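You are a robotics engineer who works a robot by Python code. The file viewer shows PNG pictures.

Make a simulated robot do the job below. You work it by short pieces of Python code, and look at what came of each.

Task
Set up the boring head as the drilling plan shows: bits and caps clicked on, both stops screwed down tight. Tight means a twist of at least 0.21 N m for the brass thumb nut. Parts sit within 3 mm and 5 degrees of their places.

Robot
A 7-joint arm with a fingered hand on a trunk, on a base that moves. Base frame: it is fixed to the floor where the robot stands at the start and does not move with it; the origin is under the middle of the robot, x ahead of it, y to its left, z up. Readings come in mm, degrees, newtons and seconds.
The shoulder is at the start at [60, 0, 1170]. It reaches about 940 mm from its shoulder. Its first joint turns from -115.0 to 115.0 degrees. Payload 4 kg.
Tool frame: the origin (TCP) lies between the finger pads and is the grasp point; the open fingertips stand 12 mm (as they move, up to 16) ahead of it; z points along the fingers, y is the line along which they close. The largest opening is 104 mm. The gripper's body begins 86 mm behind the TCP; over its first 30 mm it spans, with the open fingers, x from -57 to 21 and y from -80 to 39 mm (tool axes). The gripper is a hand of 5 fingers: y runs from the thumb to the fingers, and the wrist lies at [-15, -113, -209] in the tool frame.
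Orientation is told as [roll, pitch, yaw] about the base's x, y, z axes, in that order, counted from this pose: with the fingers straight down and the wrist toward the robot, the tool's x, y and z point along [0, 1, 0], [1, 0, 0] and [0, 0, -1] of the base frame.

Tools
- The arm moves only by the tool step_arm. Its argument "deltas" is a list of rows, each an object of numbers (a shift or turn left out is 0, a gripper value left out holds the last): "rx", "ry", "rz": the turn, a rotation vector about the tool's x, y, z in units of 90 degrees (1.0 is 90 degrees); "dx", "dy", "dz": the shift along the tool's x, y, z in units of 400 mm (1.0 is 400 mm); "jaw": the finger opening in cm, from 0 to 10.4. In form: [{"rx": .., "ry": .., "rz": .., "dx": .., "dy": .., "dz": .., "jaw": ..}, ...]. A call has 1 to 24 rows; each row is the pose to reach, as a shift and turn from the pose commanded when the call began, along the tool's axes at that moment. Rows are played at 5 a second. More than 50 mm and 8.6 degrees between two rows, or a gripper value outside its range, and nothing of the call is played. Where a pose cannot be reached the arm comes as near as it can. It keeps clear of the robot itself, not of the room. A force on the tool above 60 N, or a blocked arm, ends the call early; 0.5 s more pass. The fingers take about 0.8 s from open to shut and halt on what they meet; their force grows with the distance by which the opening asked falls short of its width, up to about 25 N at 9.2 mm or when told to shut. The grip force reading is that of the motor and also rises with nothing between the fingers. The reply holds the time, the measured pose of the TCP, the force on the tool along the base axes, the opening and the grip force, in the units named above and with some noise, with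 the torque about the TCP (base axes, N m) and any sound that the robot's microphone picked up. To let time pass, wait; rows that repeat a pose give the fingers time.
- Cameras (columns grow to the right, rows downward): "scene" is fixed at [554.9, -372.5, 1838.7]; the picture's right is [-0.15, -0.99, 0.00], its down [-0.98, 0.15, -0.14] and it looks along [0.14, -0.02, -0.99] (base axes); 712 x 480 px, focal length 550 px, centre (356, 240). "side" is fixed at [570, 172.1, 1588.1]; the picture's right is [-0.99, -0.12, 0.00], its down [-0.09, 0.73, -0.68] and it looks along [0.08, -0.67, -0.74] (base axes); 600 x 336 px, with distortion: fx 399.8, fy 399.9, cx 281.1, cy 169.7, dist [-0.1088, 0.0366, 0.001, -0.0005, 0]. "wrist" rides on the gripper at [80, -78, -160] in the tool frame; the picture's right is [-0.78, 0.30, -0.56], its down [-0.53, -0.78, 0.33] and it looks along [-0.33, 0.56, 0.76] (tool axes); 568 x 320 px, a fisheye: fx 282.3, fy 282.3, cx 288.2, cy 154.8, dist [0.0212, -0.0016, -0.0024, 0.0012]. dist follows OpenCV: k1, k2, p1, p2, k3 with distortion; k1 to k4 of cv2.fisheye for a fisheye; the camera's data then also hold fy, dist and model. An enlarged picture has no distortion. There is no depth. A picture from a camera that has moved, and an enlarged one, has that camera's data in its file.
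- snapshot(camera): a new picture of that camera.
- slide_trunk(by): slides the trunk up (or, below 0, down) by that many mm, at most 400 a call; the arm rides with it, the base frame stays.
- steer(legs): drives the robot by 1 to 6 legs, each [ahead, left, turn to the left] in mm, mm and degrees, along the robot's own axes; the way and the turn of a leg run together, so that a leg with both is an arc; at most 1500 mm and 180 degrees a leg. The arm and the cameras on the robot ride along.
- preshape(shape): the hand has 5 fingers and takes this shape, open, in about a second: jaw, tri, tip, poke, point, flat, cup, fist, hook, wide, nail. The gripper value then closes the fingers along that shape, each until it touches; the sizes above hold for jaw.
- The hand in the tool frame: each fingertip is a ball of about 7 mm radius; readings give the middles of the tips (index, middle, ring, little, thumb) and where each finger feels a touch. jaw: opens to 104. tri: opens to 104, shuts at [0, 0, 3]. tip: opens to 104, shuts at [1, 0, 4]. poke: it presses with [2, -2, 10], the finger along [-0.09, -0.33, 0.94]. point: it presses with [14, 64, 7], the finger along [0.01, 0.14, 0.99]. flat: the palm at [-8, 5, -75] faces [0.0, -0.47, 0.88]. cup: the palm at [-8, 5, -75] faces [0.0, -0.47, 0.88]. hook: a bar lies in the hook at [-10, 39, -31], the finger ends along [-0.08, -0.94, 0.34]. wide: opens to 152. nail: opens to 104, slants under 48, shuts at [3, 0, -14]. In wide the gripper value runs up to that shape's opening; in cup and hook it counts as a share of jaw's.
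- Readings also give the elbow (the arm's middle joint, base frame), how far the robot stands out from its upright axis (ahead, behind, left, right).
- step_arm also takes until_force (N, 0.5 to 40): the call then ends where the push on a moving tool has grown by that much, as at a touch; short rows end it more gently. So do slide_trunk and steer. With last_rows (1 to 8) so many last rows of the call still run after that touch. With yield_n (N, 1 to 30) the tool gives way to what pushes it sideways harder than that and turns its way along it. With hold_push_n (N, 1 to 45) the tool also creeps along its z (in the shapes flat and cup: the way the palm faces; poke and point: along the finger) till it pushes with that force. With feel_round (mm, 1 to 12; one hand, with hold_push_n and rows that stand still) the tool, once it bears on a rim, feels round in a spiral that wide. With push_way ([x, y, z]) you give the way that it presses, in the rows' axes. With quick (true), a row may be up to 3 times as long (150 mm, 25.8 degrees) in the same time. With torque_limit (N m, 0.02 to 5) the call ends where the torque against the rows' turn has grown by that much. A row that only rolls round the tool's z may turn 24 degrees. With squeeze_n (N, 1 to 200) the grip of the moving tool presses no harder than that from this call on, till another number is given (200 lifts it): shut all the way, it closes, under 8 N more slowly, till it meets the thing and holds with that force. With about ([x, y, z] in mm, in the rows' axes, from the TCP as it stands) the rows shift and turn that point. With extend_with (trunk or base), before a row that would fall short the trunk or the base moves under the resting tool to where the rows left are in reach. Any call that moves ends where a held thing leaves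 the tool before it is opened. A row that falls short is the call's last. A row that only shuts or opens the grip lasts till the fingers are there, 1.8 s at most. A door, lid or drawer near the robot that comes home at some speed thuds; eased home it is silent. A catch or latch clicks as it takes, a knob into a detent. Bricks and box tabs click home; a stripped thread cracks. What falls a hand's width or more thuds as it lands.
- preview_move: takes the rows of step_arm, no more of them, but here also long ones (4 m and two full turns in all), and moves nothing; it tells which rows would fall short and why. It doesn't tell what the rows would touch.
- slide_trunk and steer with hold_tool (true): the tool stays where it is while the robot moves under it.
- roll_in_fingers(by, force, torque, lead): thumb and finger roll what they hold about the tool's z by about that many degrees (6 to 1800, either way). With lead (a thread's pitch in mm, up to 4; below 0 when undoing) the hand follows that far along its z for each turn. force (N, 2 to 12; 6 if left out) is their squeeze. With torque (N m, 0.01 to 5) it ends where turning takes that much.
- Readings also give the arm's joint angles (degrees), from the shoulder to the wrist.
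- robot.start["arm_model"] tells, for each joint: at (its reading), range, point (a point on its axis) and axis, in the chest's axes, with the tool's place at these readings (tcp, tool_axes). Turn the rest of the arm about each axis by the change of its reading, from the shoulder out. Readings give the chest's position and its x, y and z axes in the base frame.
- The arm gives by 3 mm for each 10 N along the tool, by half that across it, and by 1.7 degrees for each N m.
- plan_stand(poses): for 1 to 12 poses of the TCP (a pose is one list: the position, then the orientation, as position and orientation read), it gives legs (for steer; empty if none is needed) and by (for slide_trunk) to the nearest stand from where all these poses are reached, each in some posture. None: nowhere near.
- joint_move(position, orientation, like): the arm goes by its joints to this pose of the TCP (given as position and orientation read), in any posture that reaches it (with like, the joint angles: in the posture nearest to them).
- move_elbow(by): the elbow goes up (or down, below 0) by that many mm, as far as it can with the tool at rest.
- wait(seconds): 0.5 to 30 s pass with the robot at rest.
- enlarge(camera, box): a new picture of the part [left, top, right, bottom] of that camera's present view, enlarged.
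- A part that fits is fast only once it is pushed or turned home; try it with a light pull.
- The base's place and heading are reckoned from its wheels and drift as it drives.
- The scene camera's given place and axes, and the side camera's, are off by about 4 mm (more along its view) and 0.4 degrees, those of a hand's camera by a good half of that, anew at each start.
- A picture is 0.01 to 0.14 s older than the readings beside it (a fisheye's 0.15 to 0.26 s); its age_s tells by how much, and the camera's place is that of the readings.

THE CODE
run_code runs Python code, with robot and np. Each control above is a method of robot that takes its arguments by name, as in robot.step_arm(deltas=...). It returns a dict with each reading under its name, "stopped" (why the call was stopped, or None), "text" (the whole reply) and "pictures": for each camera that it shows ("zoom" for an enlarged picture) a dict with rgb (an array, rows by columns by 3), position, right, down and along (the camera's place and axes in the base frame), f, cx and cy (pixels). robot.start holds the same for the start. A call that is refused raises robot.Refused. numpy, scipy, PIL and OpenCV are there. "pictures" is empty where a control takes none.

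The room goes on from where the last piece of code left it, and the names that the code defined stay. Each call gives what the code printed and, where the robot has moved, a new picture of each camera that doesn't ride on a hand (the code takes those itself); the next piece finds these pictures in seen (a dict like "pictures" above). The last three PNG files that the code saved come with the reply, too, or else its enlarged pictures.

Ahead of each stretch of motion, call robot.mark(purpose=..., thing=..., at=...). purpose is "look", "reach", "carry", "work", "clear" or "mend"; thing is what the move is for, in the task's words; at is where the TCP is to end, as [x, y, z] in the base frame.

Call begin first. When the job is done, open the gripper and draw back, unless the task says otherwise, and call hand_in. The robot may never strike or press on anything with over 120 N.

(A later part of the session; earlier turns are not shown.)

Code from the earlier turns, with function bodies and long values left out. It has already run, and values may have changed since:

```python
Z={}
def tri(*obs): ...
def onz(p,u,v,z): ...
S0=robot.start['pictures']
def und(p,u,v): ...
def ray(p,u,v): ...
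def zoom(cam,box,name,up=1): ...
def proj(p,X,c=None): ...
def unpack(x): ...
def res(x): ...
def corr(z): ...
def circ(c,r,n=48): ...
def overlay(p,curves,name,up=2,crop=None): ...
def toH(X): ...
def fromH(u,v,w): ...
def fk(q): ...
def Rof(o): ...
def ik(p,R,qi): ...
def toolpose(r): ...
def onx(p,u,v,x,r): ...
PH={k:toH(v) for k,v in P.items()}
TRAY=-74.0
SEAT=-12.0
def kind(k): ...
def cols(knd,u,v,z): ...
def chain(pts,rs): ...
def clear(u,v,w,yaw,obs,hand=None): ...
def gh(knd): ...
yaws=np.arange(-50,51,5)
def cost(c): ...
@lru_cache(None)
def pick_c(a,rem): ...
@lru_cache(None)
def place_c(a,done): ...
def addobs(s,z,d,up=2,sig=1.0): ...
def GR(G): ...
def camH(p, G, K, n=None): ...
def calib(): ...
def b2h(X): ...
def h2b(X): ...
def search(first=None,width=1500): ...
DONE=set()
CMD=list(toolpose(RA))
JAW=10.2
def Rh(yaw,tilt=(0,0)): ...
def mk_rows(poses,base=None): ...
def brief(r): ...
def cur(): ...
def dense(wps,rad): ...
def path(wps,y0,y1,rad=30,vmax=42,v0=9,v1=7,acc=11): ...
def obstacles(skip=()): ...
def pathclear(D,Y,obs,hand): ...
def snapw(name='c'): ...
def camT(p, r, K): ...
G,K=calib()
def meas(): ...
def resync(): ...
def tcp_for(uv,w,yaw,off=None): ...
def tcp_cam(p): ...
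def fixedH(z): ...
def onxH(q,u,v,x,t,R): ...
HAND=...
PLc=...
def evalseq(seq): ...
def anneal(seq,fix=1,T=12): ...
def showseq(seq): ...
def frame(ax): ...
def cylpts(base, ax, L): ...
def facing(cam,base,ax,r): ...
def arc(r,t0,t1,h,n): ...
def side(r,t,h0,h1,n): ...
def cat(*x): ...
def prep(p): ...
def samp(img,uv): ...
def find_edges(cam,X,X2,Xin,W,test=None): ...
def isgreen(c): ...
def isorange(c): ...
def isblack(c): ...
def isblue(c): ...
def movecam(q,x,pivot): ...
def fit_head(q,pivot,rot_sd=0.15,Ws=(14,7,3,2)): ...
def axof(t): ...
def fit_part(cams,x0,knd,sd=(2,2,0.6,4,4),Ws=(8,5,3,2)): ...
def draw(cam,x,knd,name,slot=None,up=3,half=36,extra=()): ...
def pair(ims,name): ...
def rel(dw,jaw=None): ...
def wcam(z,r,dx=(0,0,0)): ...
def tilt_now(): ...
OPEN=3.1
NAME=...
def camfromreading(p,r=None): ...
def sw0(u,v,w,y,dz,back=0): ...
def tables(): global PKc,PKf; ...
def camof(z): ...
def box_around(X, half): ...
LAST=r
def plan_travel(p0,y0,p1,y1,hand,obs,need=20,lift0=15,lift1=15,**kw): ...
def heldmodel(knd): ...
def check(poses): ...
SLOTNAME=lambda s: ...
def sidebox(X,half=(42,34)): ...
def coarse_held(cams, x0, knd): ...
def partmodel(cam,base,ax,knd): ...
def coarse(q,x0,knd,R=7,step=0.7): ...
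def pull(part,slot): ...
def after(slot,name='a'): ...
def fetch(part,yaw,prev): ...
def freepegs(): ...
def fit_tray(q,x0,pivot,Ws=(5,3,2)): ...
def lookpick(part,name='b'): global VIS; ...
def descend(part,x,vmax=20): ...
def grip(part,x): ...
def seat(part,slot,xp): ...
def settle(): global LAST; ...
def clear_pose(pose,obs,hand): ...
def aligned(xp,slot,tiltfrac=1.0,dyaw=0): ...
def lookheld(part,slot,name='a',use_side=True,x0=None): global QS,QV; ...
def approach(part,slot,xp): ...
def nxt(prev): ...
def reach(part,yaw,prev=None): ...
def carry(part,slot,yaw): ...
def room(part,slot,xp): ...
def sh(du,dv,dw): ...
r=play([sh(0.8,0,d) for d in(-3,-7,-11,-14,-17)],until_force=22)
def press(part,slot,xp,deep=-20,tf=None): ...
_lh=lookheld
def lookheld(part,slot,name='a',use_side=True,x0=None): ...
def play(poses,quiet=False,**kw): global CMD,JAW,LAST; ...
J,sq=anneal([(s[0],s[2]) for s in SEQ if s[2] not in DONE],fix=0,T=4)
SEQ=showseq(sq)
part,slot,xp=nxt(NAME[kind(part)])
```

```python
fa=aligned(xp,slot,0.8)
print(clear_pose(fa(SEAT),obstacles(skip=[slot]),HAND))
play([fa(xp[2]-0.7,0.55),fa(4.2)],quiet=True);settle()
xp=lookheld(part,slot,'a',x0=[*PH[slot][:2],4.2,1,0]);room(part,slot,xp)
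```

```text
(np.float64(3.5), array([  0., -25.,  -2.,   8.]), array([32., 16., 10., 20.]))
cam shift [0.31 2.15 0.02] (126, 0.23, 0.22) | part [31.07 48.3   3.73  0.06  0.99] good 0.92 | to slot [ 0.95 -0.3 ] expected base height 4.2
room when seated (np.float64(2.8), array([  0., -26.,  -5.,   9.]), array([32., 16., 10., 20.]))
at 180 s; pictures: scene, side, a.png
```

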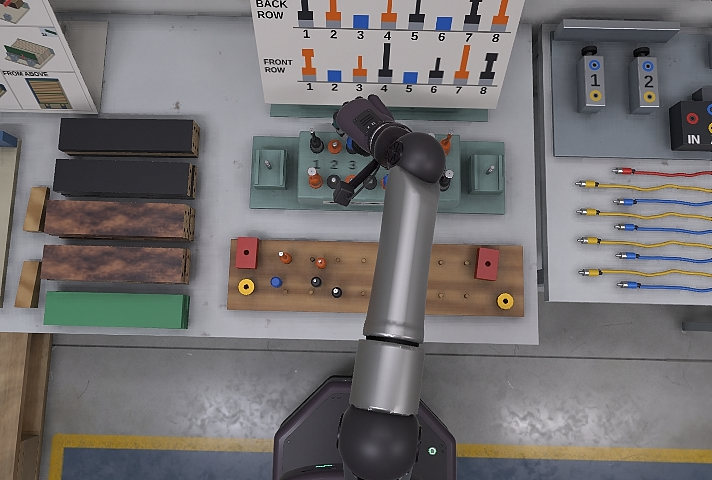

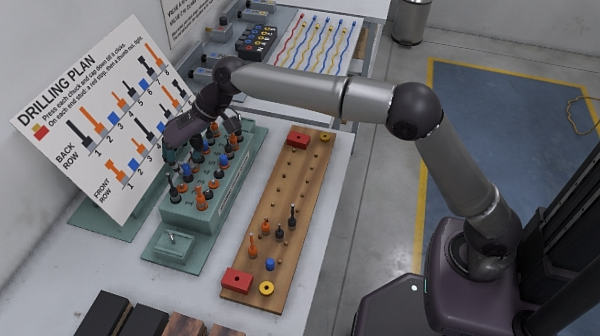

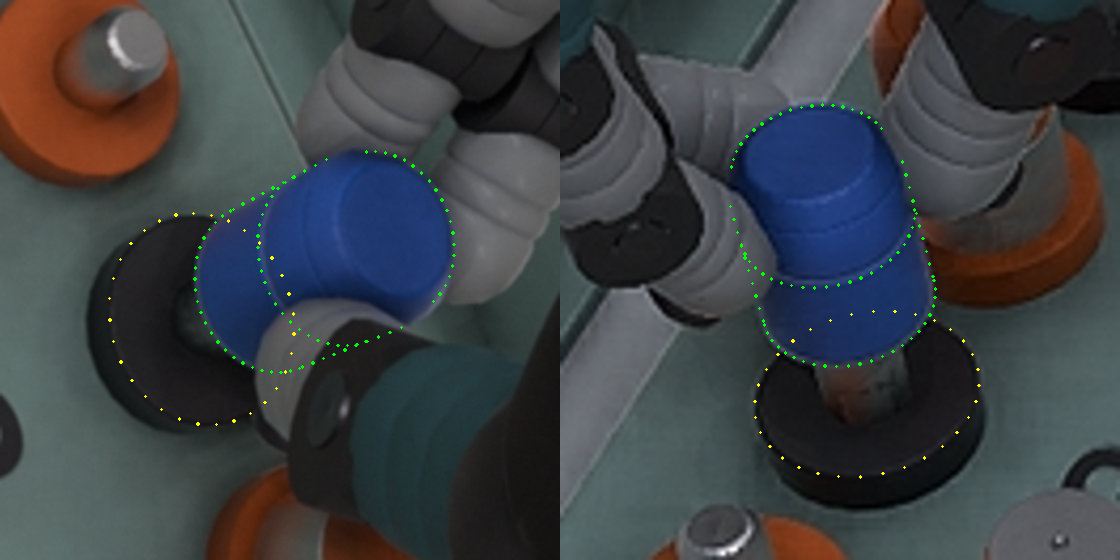

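```python
def reach(part,yaw,prev=None):
    knd=kind(part);p0,y0=cur();t0=tilt_now();obs=obstacles()
    w=max(TRAY+gh(knd)+15,-30)
    while clear(*tcp_for(PH[part],w,yaw),yaw,obs).min()<15: w+=2
    p1=tcp_for(PH[part],w,yaw)
    L,rows,ha,hb,c=plan_travel(p0,y0,p1,yaw,HAND,obs,lift0=25,lift1=16,v0=6,v1=4,acc=8,vmax=38)
    print('reach',part,'hover',round(w),'heights',round(ha),round(hb),'clear',round(c,1),'rows',len(rows))
    s=np.cumsum(np.linalg.norm(np.diff(np.r_[[p0],rows[:,:3]],axis=0),axis=1))
    poses=[(h2b(q[:3]),Rh(q[3],t0*(1-np.clip((si-12)/90,0,1))),OPEN if q[4]>0.3 else None) for q,si in zip(rows,s)];check(poses)
    if prev:
        robot.mark(purpose='clear',thing=prev,at=[float(x) for x in CMD[0]])
        play([(CMD[0],CMD[1],OPEN0)],quiet=True);print('opened to',LAST['finger_gap'],LAST['grip_force'])
    robot.mark(purpose='reach',thing=NAME[knd],at=[float(x) for x in h2b([*p1[:2],TRAY+gh(knd)])])
    r=play(poses);print('err',meas()-p1,r['joint angles'])
OPEN0=2.6
seat(part,slot,xp)
part,slot,xp=nxt(NAME[kind(part)]);room(part,slot,xp)
OPEN0=OPEN
```

```text
t 181.3 H [34.6 42.7 16.6] ori [-1.4 -4.2 38. ] F [ 0.2 -1.  -0.1] T [0.02, 0.01, -0.01] gap 9.7 grip 20.1 | touch: [[6.8, 8.6, 3.5], [-5.4, 6.7, 5.0], -, -, [1.2, -9.2, 3.4]] ; joints allow a turn about the tool's z of: [120.0, -40.0]
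t 182.6 H [34.3 42.8  8.4] ori [-1.6 -4.6 37.9] F [-1.7 -0.2  9.7] T [0.01, -0.02, 0.0] gap 10.6 grip 19.5 | touch: [[6.4, 9.1, 3.7], [-4.7, 4.6, 5.8], -, -, [1.3, -8.4, 3.4]] ; joints allow a turn about the tool's z of: [120.0, -40.0] ; heard: snap
base height -13.0
t 183.4 H [34.8 42.6  9.8] ori [-1.4 -3.9 38. ] F [ 2.4 -0.5 -5.9] T [-0.08, -0.03, -0.07] gap 9.5 grip 20.4 | touch: [[8.2, 9.0, 4.0], [-5.4, 6.2, 5.5], -, -, [0.8, -9.5, 1.8]] ; joints allow a turn about the tool's z of: [120.0, -40.0]
rise 1.4
reach OL1 hover 28 heights 86 93 clear 2.5 rows 13
opened to 27.9 0.2
t 189.9 H [-170.2  161.8   30.2] ori [ 0.  0. 10.] F [-0.4  0.3 -0.4] T [0.02, 0.01, 0.02] gap 32.3 grip 0.0 | joints allow a turn about the tool's z of: [130.0, -140.0]
err [-2.76 -1.13  2.18] [-40.6, 8.7, -23.7, 99.1, -2.1, 36.2, 9.1]
vis-reading [-2.4   0.36 -1.93] vis-cmd [-5.16 -0.77  0.25] (260, 0.87) score 2.8 part off [-0.02  0.01] 0.88
vis-reading [-1.41  0.84  0.26] vis-cmd [-2.69 -1.35  2.33] (171, 0.91) score 2.4 part off [-0.13 -0.03] 0.94
last correction [-0.78  0.81 -1.93]
t 192.9 H [-165.1  161.5  -45.4] ori [-0.2  0.1 10.1] F [0.9 0.9 0.4] T [0.01, -0.01, 0.0] gap 10.6 grip 14.0 | mean force: [0.54, 0.25, -0.07] ; touch: [[5.8, 8.4, 5.2], [-6.1, 7.4, 3.8], -, -, [0.0, -9.4, 1.6]] ; joints allow a turn about the tool's z of: [150.0, -160.0]
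carry OL1 B2 heights 72 130 clear 11.8 rows 16
t 196.6 H [30.5 75.9 34.5] ori [-0.4  0.   0.4] F [ 0.4  0.6 -0.5] T [0.0, 0.03, 0.06] gap 9.8 grip 20.5 | touch: [[6.5, 8.2, 3.6], [-6.3, 7.1, 5.2], -, -, [-0.4, -8.6, 1.7]] ; joints allow a turn about the tool's z of: [70.0, -70.0]
err [-1.21 -2.05  1.2 ] [-19.4, 39.2, -25.5, 57.1, 17.6, 49.7, -3.4]
cam shift [-1.46  0.72  0.14] (111, 0.25, 0.25) | part [28.78 79.31  8.07  0.79 -0.98] good 0.94 | to slot [3.24 0.69] expected base height 8.2
room when seated (np.float64(15.0), array([-8., 22.,  4.,  7.]), array([32., 48., 10., 12.]))
at 197 s; pictures: scene, side, b.png, a.png
```

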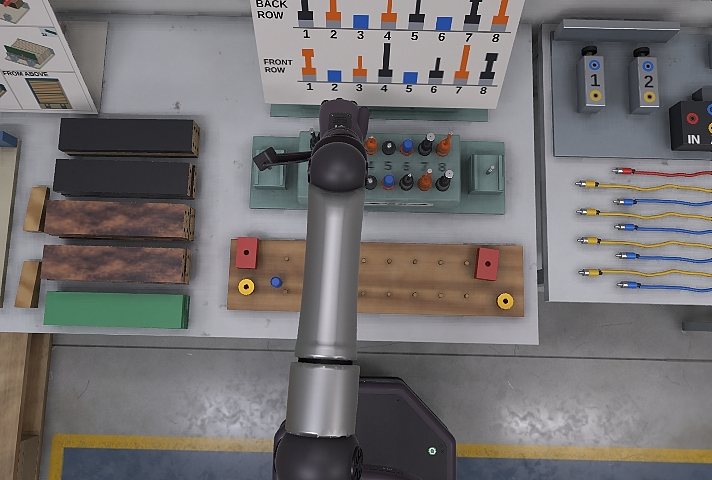

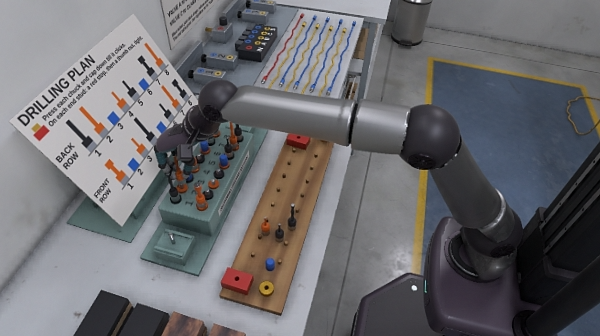

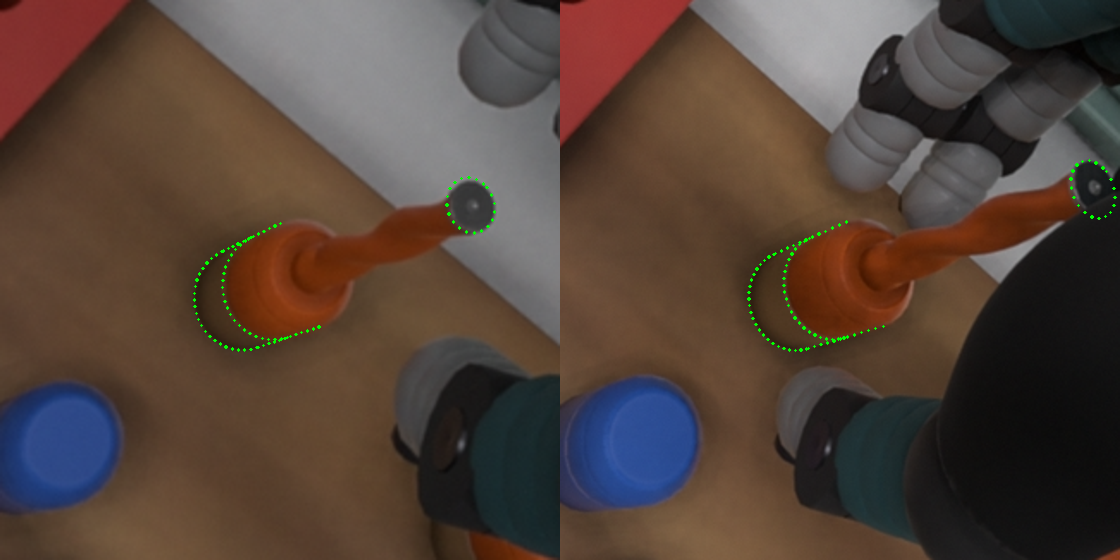

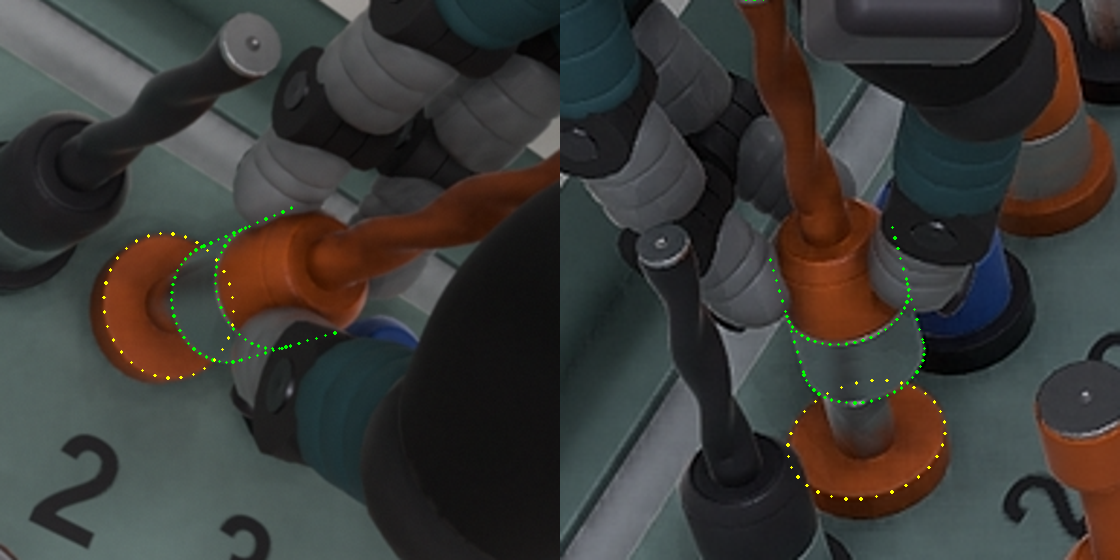

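```python
seat(part,slot,xp)
part,slot,xp=nxt(NAME[kind(part)]);room(part,slot,xp)
```

```text
t 198.6 H [33.7 76.8 24. ] ori [-0.9 -0.5 -0.1] F [-0.1 -0.1  3.3] T [-0.02, 0.01, -0.01] gap 9.9 grip 20.4 | touch: [[7.5, 8.3, 4.2], [-6.6, 7.3, 4.8], -, -, [-0.7, -8.0, 2.3]] ; joints allow a turn about the tool's z of: [70.0, -70.0]
t 200.1 H [33.2 77.7 15.2] ori [-0.9 -0.9 -0.2] F [-1.7 -2.7 14.6] T [-0.11, 0.0, -0.02] gap 9.7 grip 20.1 | touch: [[6.9, 8.2, 3.4], [-4.5, 7.1, 7.5], -, -, [-0.2, -8.6, 2.4]] ; joints allow a turn about the tool's z of: [70.0, -70.0] ; heard: snap
base height -11.3
t 201.0 H [33.3 77.5 17.1] ori [-1.1 -0.2 -0. ] F [-0.7 -1.2 -7.7] T [-0.05, -0.03, -0.01] gap 8.8 grip 19.2 | touch: [[6.6, 6.9, 3.2], [-5.2, 6.8, 7.4], -, -, [-0.3, -8.5, 1.5]] ; joints allow a turn about the tool's z of: [70.0, -70.0]
rise 1.9
reach C1 hover -26 heights 123 39 clear 5.6 rows 15
opened to 30.0 0.0
t 207.3 H [-211.9  175.9  -29.4] ori [-0.3  0.2 -0. ] F [-0.8 -0.2 -1.1] T [0.01, 0.03, 0.02] gap 30.0 grip 0.0 | joints allow a turn about the tool's z of: [150.0, -10.0]
err [-0.24 -2.83 -3.38] [-54.8, 8.2, -30.1, 110.0, -22.5, 31.2, 42.0]
vis-reading [-2.31 -1.04 -0.09] vis-cmd [-2.55 -3.87 -3.48] (80, 0.94) score 3.6 part off [0.03 0.  ] 0.98
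vis-reading [-2.26 -0.45  0.11] vis-cmd [-2.12 -3.71 -0.17] (93, 0.94) score 3.5 part off [0.01 0.  ] 0.93
last correction [0.45 1.2  0.57]
t 209.6 H [-210.   177.8  -53.3] ori [-0.3  0.2 -0. ] F [-0.2 -0.1 -0.1] T [-0.01, -0.02, 0.02] gap 8.0 grip 13.9 | mean force: [0.2, -0.15, 0.42] ; touch: [[6.4, 8.4, 3.6], [-5.9, 9.4, 4.5], -, -, [-0.9, -8.3, 3.1]] ; joints allow a turn about the tool's z of: [160.0, -10.0]
carry C1 F2 heights 3 111 clear 9.1 rows 14
t 213.0 H [-32.7  77.9  29.7] ori [-0.1 -0.2 -9.6] F [ 0.   0.4 -0.4] T [0.02, 0.0, -0.03] gap 7.8 grip 15.8 | touch: [[6.9, 8.4, 4.2], [-5.8, 9.4, 4.5], -, -, [0.1, -7.9, 3.3]] ; joints allow a turn about the tool's z of: [90.0, -110.0]
err [ 0.03 -0.11  1.94] [-29.1, 29.2, -29.9, 74.5, 6.0, 43.5, 13.4]
cam shift [-1.42 -0.16 -0.74] (73, 0.19, 0.13) | part [-33.86  78.64   8.76   4.15   2.55] good 0.84 | to slot [1.84 1.36] expected base height 8.0
room when seated (np.float64(12.1), array([ -8.,  49., -32.,  10.]), array([32., 80.,  4., 72.]))
at 213 s; pictures: scene, side, b.png, a.png
```

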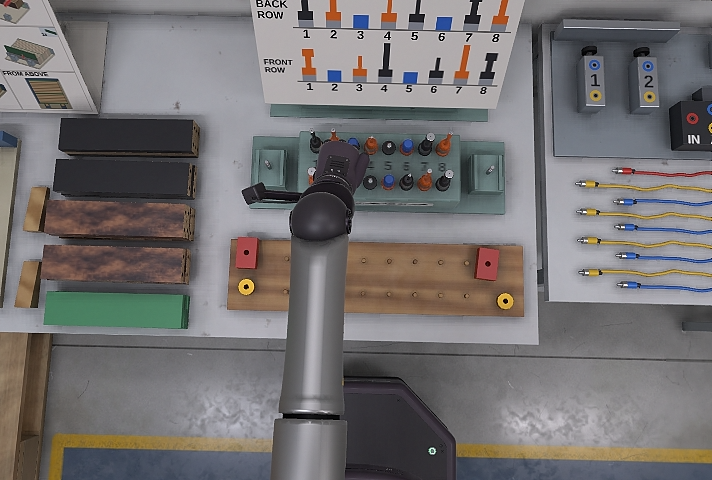

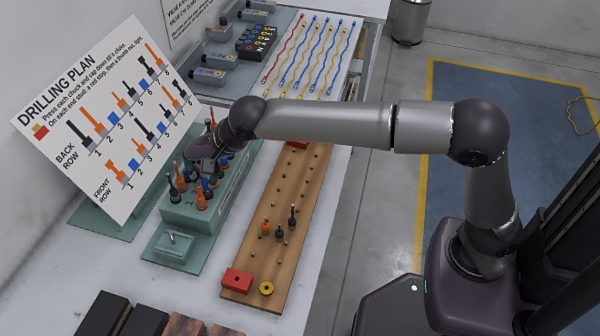

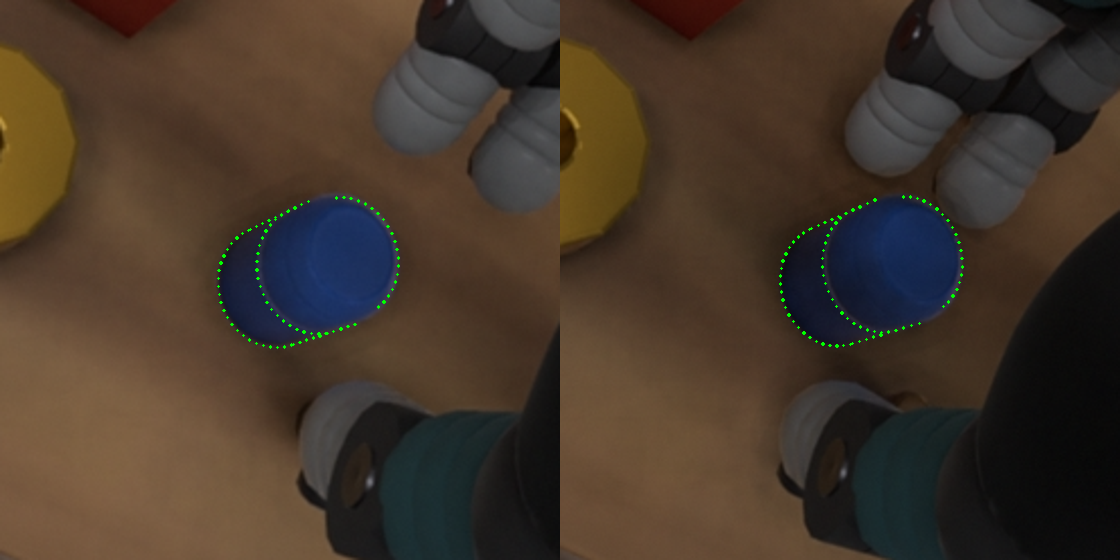

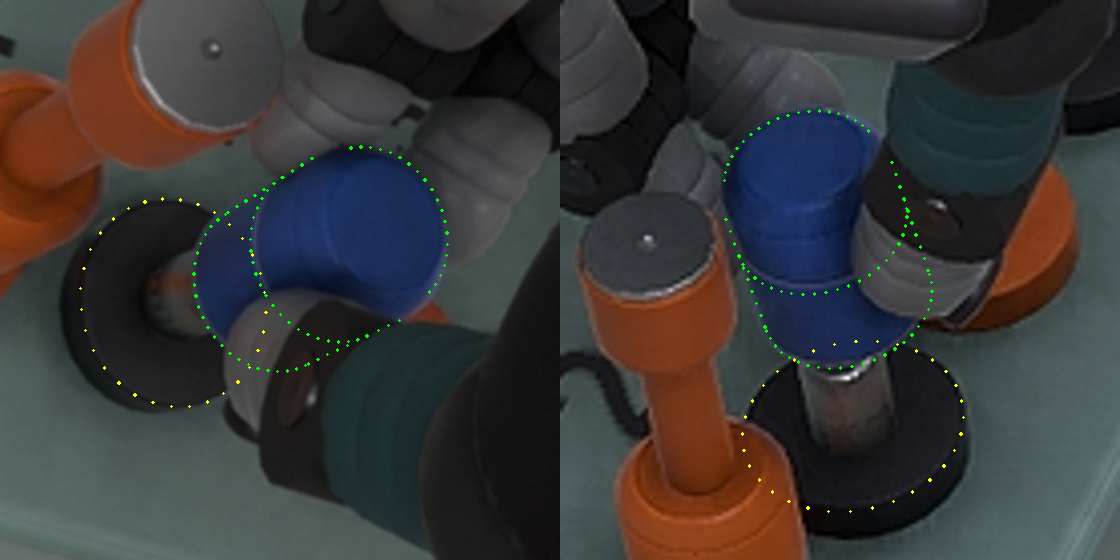

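```python
seat(part,slot,xp)
part,slot,xp=nxt(NAME[kind(part)]);room(part,slot,xp)
```

```text
t 215.1 H [-32.7  77.1  15.2] ori [ 1.6 -1.9 -9.7] F [-1.2  0.6  1.5] T [0.02, 0.04, 0.0] gap 8.1 grip 16.2 | touch: [[7.0, 9.1, 4.3], [-6.8, 9.0, 3.9], -, -, [0.4, -7.2, 2.8]] ; joints allow a turn about the tool's z of: [90.0, -120.0]
t 216.4 H [-32.9  78.6   7.5] ori [ 1.7 -2.2 -9.7] F [-1.6  0.7 13. ] T [-0.03, 0.02, 0.0] gap 7.8 grip 19.9 | touch: [[5.9, 8.5, 4.2], [-5.8, 8.4, 4.3], -, -, [-0.8, -7.9, 3.6]] ; joints allow a turn about the tool's z of: [100.0, -120.0] ; heard: snap
base height -13.4
t 217.1 H [-32.4  77.7   9.2] ori [ 1.5 -1.7 -9.8] F [-0.7  0.7 -4.8] T [-0.05, 0.03, 0.03] gap 7.2 grip 20.0 | touch: [[5.5, 8.9, 4.4], [-6.2, 9.0, 4.6], -, -, [-0.7, -7.8, 3.2]] ; joints allow a turn about the tool's z of: [90.0, -120.0]
rise 1.7
reach OS1 hover -2 heights 101 35 clear 6.6 rows 14
opened to 30.7 0.1
t 223.1 H [-174.1   94.5   -2. ] ori [ 0.   0.5 49.8] F [ 0.9  0.3 -0.4] T [0.01, -0.03, -0.02] gap 30.7 grip 0.1 | joints allow a turn about the tool's z of: [190.0, -110.0]
err [-0.46 -3.41 -0.04] [-5.3, 13.7, -6.0, 97.8, 38.9, 50.2, -71.2]
vis-reading [ 0.59  2.27 -0.14] vis-cmd [ 0.13 -1.14 -0.19] (198, 0.85) score 2.5 part off [0.09 0.14] 0.84
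vis-reading [-0.63  1.46  1.45] vis-cmd [ 0.64 -0.69  0.11] (186, 0.84) score 2.4 part off [0.04 0.1 ] 0.78
last correction [-0.6  -0.1   0.29]
t 226.3 H [-172.4   96.7  -49. ] ori [ 0.   0.5 49.8] F [ 0.2 -0.4  0.3] T [-0.02, 0.02, -0.01] gap 10.8 grip 14.2 | mean force: [-0.3, 0.14, 0.48] ; touch: [[6.3, 7.8, 3.8], [-5.6, 9.3, 2.8], -, -, [-1.7, -8.9, 3.0]] ; joints allow a turn about the tool's z of: [30.0, -140.0]
carry OS1 F3 heights 9 67 clear 4.7 rows 12
t 229.3 H [-31.9  45.8  31.3] ori [-0.2  0.3  0.1] F [-0.5  1.  -0.1] T [0.05, -0.02, -0.02] gap 10.9 grip 16.4 | touch: [[5.4, 8.1, 4.3], [-5.8, 9.1, 2.7], -, -, [-1.1, -8.4, 2.6]] ; joints allow a turn about the tool's z of: [100.0, -100.0]
err [ 0.42 -0.07 -1.97] [-20.4, 27.9, -25.2, 74.8, 15.8, 43.3, -7.0]
cam shift [-1.23  0.37 -0.09] (102, 0.16, 0.12) | part [-33.74  46.68   6.79   1.86   1.18] good 0.83 | to slot [1.72 1.32] expected base height 4.7
room when seated (np.float64(13.8), array([-8., 36., -8.,  8.]), array([32., 48., 10., 12.]))
at 230 s; pictures: scene, side, b.png, a.png
```

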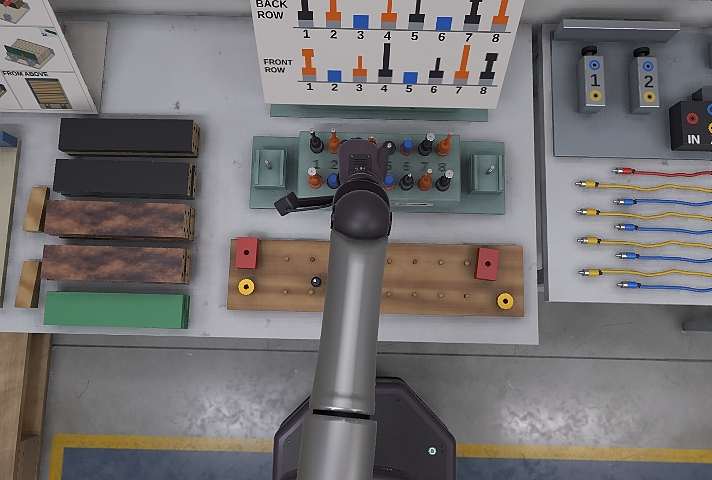

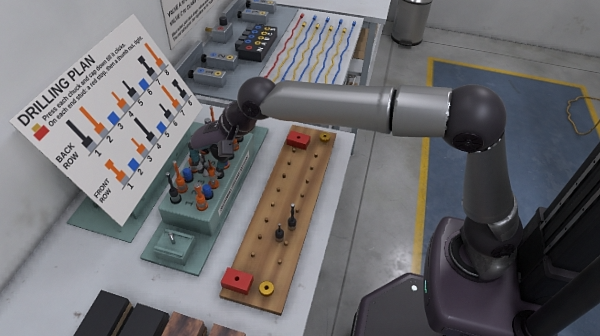

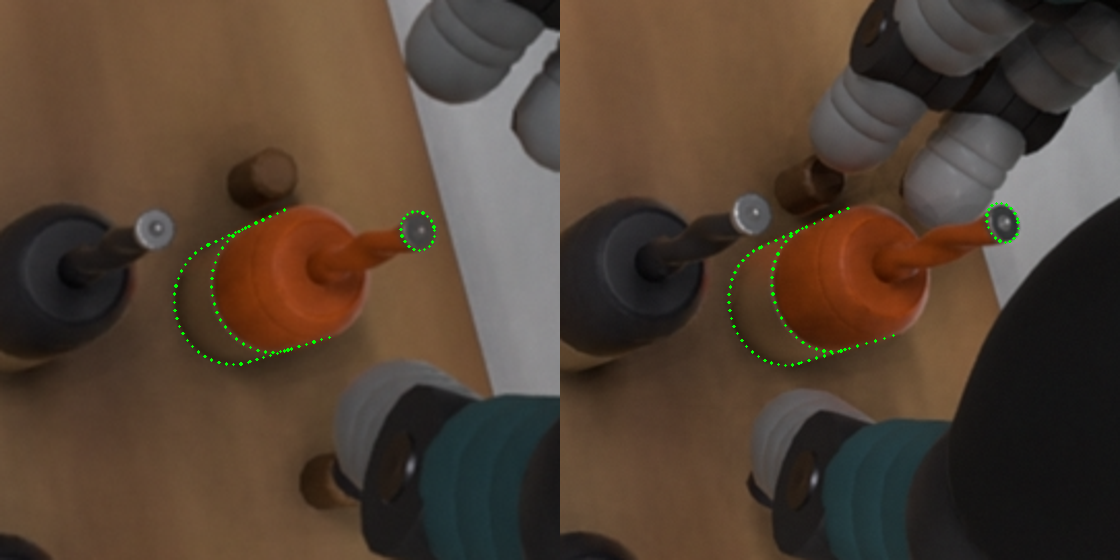

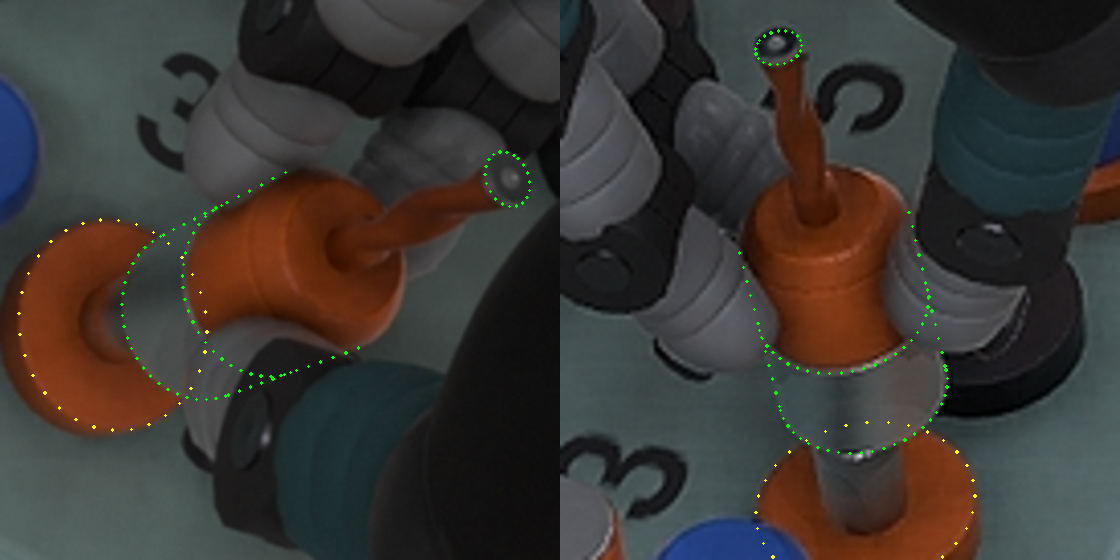

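```python
seat(part,slot,xp)
part,slot,xp=nxt(NAME[kind(part)]);room(part,slot,xp)
```

```text
t 231.4 H [-31.3  44.7  22.1] ori [ 0.9 -1.2  0.2] F [-1.1  1.   2.9] T [0.05, -0.02, -0.01] gap 10.1 grip 20.2 | touch: [[6.5, 7.0, 4.5], [-5.5, 9.0, 2.3], -, -, [-0.8, -8.4, 2.8]] ; joints allow a turn about the tool's z of: [110.0, -100.0]
t 232.6 H [-31.3  46.5  13.3] ori [ 1.  -1.8  0.4] F [-2.7  1.7 11.4] T [-0.01, 0.03, -0.01] gap 9.9 grip 20.1 | touch: [[5.1, 8.1, 3.3], [-5.8, 9.1, 2.5], -, -, [-1.0, -8.3, 3.2]] ; joints allow a turn about the tool's z of: [110.0, -110.0] ; heard: snap
base height -11.2
t 233.4 H [-32.3  46.6  13.6] ori [ 0.9 -1.2  0.3] F [-0.3  2.6 -8.6] T [0.0, -0.03, -0.02] gap 9.9 grip 19.9 | touch: [[6.6, 7.8, 4.0], [-6.4, 8.6, 3.2], -, -, [-0.8, -8.1, 2.9]] ; joints allow a turn about the tool's z of: [110.0, -100.0]
rise 0.3
reach KL1 hover 28 heights 84 44 clear 6.4 rows 11
opened to 32.9 0.0
t 239.4 H [-226.7   69.4   28.6] ori [-0.3  0.   0.2] F [-0.2 -0.2 -0.3] T [0.04, -0.01, 0.0] gap 32.8 grip 0.0 | joints allow a turn about the tool's z of: [140.0, -160.0]
err [0.86 0.45 0.59] [-35.9, -4.6, -24.3, 111.9, -14.2, 36.5, 19.1]
vis-reading [-1.22 -1.51 -0.14] vis-cmd [-0.36 -1.06  0.45] (191, 0.88) score 3.0 part off [-0.04  0.01] 0.8
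vis-reading [-1.58 -0.84  0.07] vis-cmd [-1.25  0.01  2.85] (150, 0.9) score 2.6 part off [ 0.03 -0.03] 0.83
last correction [ 1.09 -0.73 -2.45]
t 242.6 H [-226.4   67.9  -47.1] ori [-0.3  0.   0.2] F [-0.  -0.3 -0. ] T [-0.01, 0.01, -0.01] gap 12.3 grip 20.1 | touch: [[6.9, 11.0, 4.0], [-5.5, 8.6, 5.0], -, -, [0.9, -6.9, 2.7]] ; joints allow a turn about the tool's z of: [0.0, 0.0]
carry KL1 F4 heights -14 88 clear 12.2 rows 12
t 245.6 H [-30.7  13.3  35.4] ori [-0.2 -0.1 -4.7] F [-0.5 -0.1 -1. ] T [0.0, 0.0, 0.02] gap 11.1 grip 19.7 | touch: [[6.8, 9.3, 3.8], [-6.4, 7.9, 3.8], -, -, [0.9, -7.5, 2.7]] ; joints allow a turn about the tool's z of: [100.0, -100.0]
err [ 1.85 -0.67  2.12] [-18.5, 27.8, -26.1, 74.7, 14.1, 43.1, -3.7]
cam shift [-0.37  0.99 -1.59] (114, 0.12, 0.07) | part [-30.63  17.29   7.61   2.97  -0.91] good 0.88 | to slot [-1.39 -1.29] expected base height 7.2
room when seated (np.float64(10.4), array([-8., 22.,  4.,  7.]), array([-32., -16.,  10.,  12.]))
at 246 s; pictures: scene, side, b.png, a.png
```

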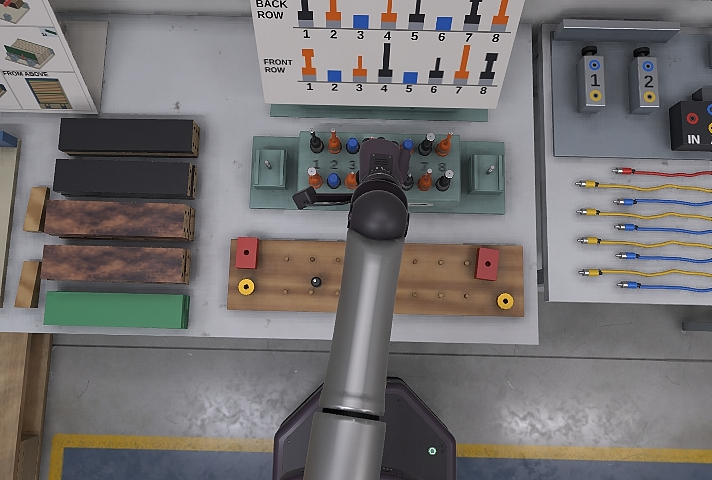

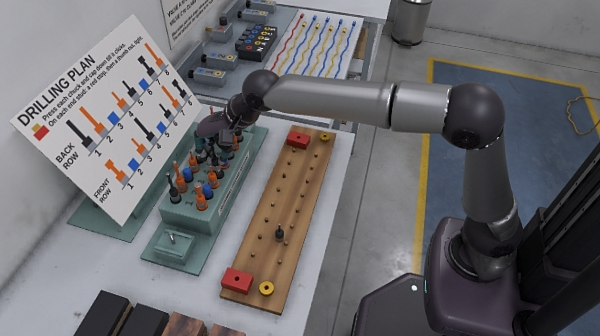

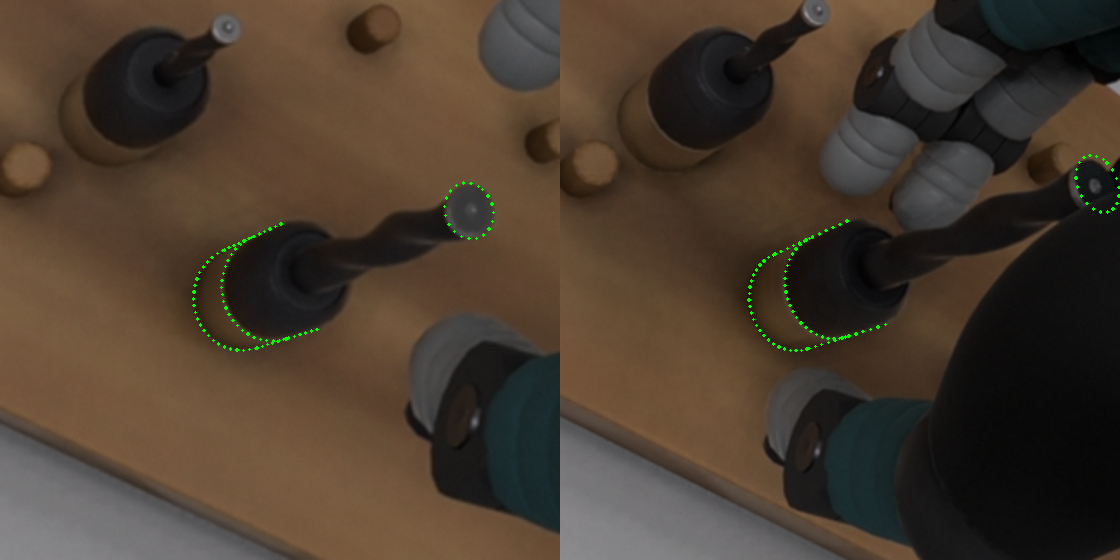

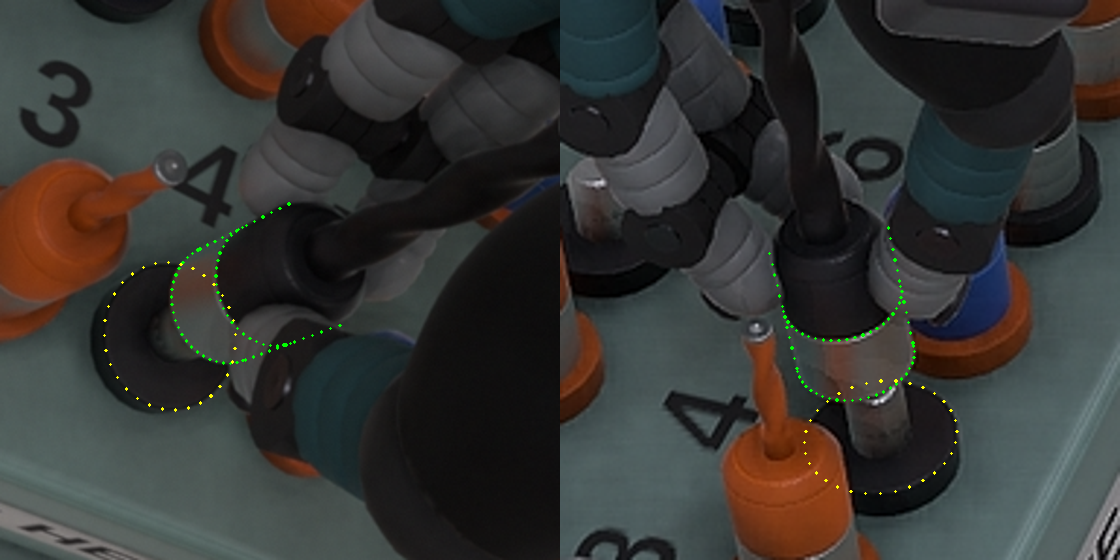

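```python
seat(part,slot,xp)
part,slot,xp=nxt(NAME[kind(part)]);room(part,slot,xp)
```

```text
t 247.5 H [-32.5  12.   23.4] ori [-0.4 -2.4 -4.7] F [-0.5  0.4  2.2] T [0.0, -0.01, 0.01] gap 11.2 grip 20.0 | touch: [[6.9, 10.1, 3.2], [-5.4, 8.4, 3.6], -, -, [0.2, -7.3, 2.0]] ; joints allow a turn about the tool's z of: [110.0, -110.0]
t 248.7 H [-33.   11.8  13.1] ori [-0.5 -2.7 -4.7] F [-0.8 -0.5 13.5] T [-0.04, -0.02, 0.01] gap 11.4 grip 20.2 | touch: [[7.6, 9.2, 2.8], [-5.8, 8.2, 4.7], -, -, [-0.2, -6.8, 2.6]] ; joints allow a turn about the tool's z of: [110.0, -110.0] ; heard: snap
base height -14.6
t 249.4 H [-33.8  13.1  15.2] ori [-0.5 -2.  -4.8] F [ 2.4 -0.6 -7.4] T [-0.02, -0.01, 0.04] gap 11.3 grip 19.9 | touch: [[7.3, 10.2, 3.3], [-5.0, 7.3, 5.6], -, -, [0.3, -7.0, 2.7]] ; joints allow a turn about the tool's z of: [110.0, -110.0]
rise 2.1
reach KS1 hover -2 heights 122 21 clear 4.9 rows 13
opened to 32.5 0.1
t 254.8 H [-211.4  106.8   -2.4] ori [ 0.  -0.1  0.1] F [-1.   1.2  0.2] T [0.0, 0.0, 0.01] gap 32.7 grip 0.0 | joints allow a turn about the tool's z of: [150.0, 0.0]
err [-1.48  0.25 -0.41] [-39.9, 1.7, -24.3, 111.5, -16.2, 31.9, 26.4]
vis-reading [-0.41 -0.24  1.13] vis-cmd [-1.88  0.01  0.72] (130, 0.92) score 3.2 part off [ 0.14 -0.01] 0.81
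vis-reading [-1.33  0.22  0.71] vis-cmd [-2.76 -0.77 -0.01] (127, 0.91) score 2.7 part off [0.16 0.09] 0.89
last correction [1.56 0.87 0.41]
t 257.7 H [-207.4  106.3  -47.5] ori [0.  0.1 0.1] F [-1.   0.   0.1] T [0.01, 0.0, 0.02] gap 8.5 grip 14.8 | touch: [[5.8, 5.9, 4.0], [-6.4, 7.8, 4.3], -, -, [0.3, -8.9, 2.6]] ; joints allow a turn about the tool's z of: [170.0, 0.0]
carry KS1 B5 heights 72 144 clear 8.0 rows 18
t 261.8 H [ 31.5 -16.3  32.1] ori [-0.4  0.3 10.1] F [ 0.1 -0.9  0.8] T [-0.01, -0.03, 0.01] gap 8.3 grip 20.2 | touch: [[6.0, 6.9, 4.3], [-6.7, 8.2, 3.9], -, -, [0.3, -8.7, 2.5]] ; joints allow a turn about the tool's z of: [90.0, -50.0]
err [-0.63  1.8  -1.24] [-5.4, 39.5, -20.3, 55.9, 28.7, 52.6, -27.7]
cam shift [-0.43  1.2  -0.82] (100, 0.15, 0.13) | part [ 29.73 -15.41   5.12   2.44  -0.62] good 0.86 | to slot [ 2.3  -0.59] expected base height 4.5
room when seated (np.float64(9.9), array([-39.,   0., -45.,   9.]), array([ 32., -80.,   8.,  57.]))
at 262 s; pictures: scene, side, b.png, a.png
```

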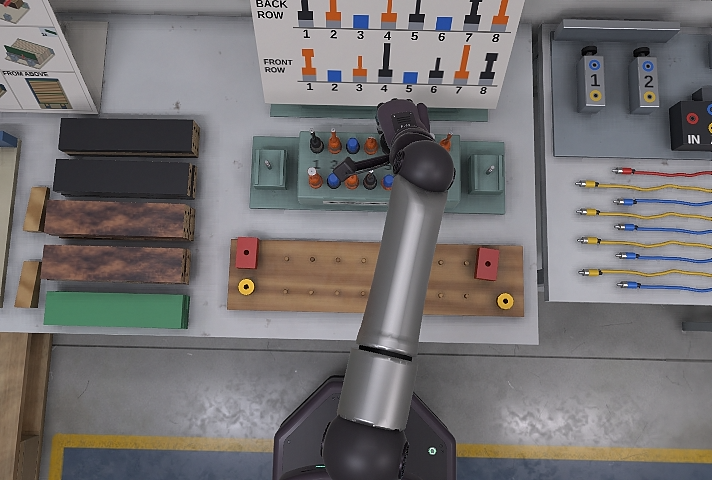

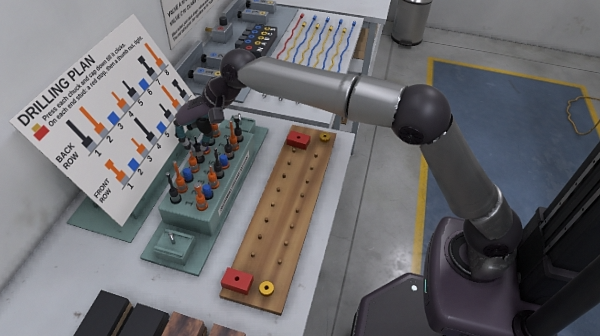

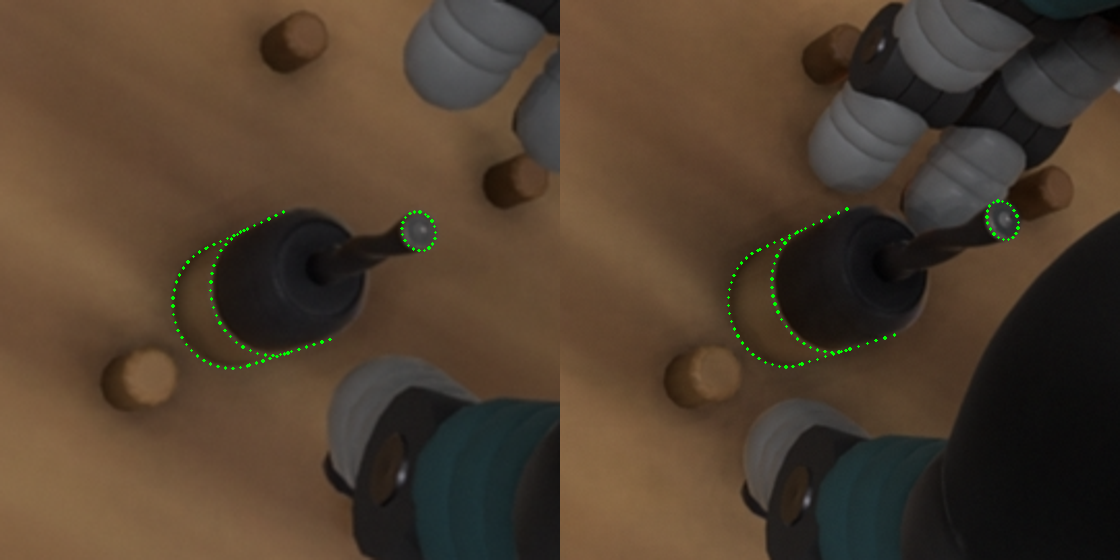

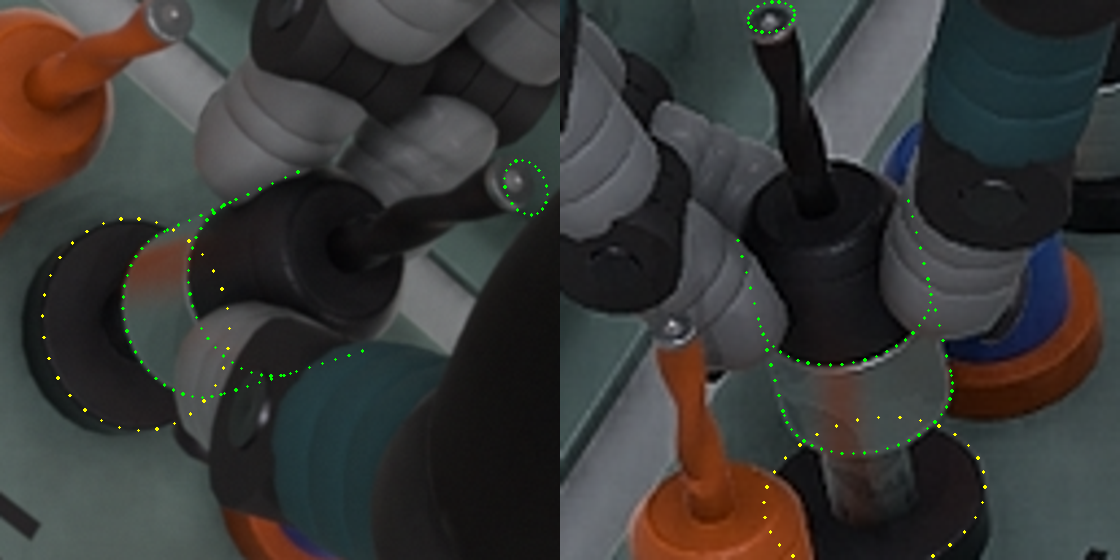

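```python
seat(part,slot,xp);print(sorted(DONE))
def pts_on(z,pts,w): return np.array([onz(fixedH(z),u,v,w) for u,v in pts])
cL=pts_on('t1',[(77,40),(193,45),(181,227),(62,222)],-51.9);cR=pts_on('t3',[(414,56),(530,71),(511,251),(394,236)],-51.9)
for c in (cL,cR):
    a=((c[0]-c[3])+(c[1]-c[2]))/2;b=((c[0]-c[1])+(c[3]-c[2]))/2
    print(c.mean(0),np.linalg.norm(a),np.linalg.norm(b),np.degrees(np.arctan2(a[1],a[0])),np.degrees(np.arctan2(-b[0],b[1])))
print('railsL',pts_on('h1',[(67,177),(87,177),(79,381),(58,380),(212,180),(232,180),(224,384),(204,383)],-44))
print('railsR',pts_on('h3',[(441,147),(461,147),(461,352),(441,351),(586,151),(606,151),(607,355),(587,354)],-44))
Z['nL']=zoom('side',[245,272,290,305],'a');Z['nR']=zoom('side',[305,122,345,150],'b');Z['sL']=zoom('side',[150,222,200,262],'c')
```

```text
t 263.9 H [ 33.4 -19.1  25.9] ori [-0.6 -1.7 10. ] F [-0.  -0.3  1.2] T [0.02, -0.01, -0.01] gap 8.4 grip 20.3 | touch: [[6.9, 7.4, 3.9], [-6.0, 8.1, 5.2], -, -, [-0.9, -8.5, 3.3]] ; joints allow a turn about the tool's z of: [90.0, -50.0] ; stopped in row 4: the force on the tool changed by as much as was asked; the commanded pose now lies on the row's line, as far along as the tool got
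caught at -0.8844547143324881
Traceback (most recent call last):
  File "code74", line 1, in <module>
    seat(part,slot,xp);print(sorted(DONE))
    ~~~~^^^^^^^^^^^^^^
  File "code55", line 17, in seat
    if not ok: after(slot,'c');raise RuntimeError('no click')
                               ^^^^^^^^^^^^^^^^^^^^^^^^^^^^^^
RuntimeError: no click
at 264 s; pictures: scene, side, c.png
```

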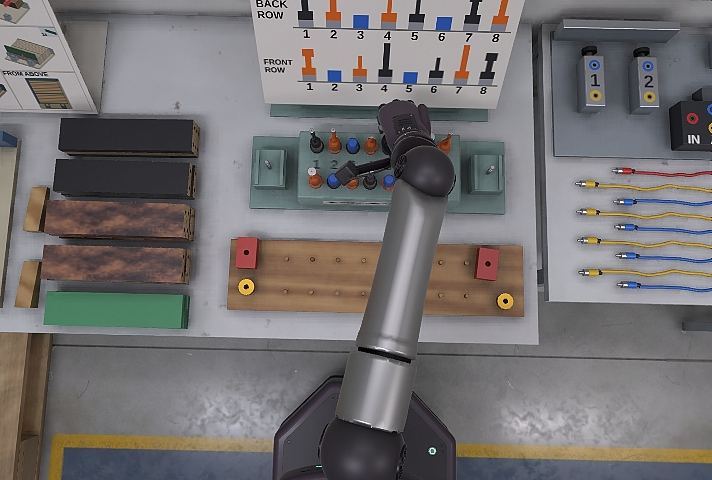

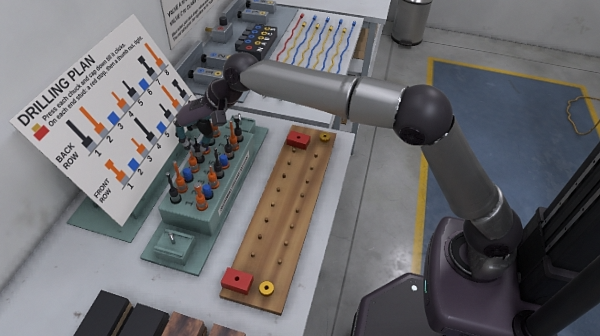

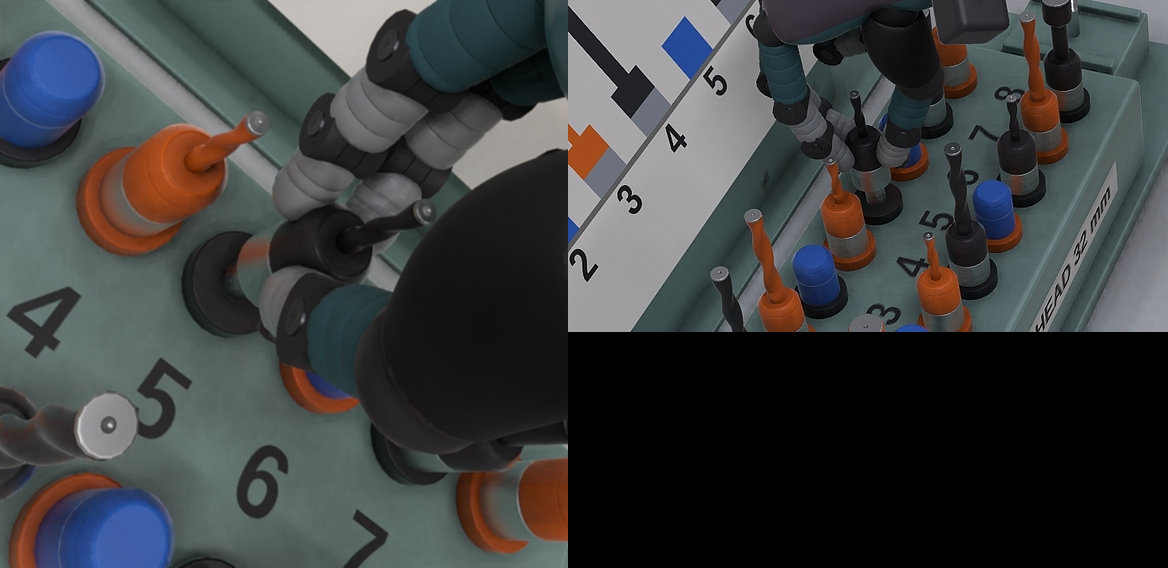

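```python
xp=_lh(part,slot,'a',True,[*PH[slot][:2],-0.5,0,1])
```

```text
cam shift [0.46 1.72 0.32] (100, 0.16, 0.15) | part [ 33.52 -17.87   0.05   0.15  -0.28] good 0.79 | to slot [-1.5   1.87] expected base height -0.5
at 264 s; pictures: a.png
```

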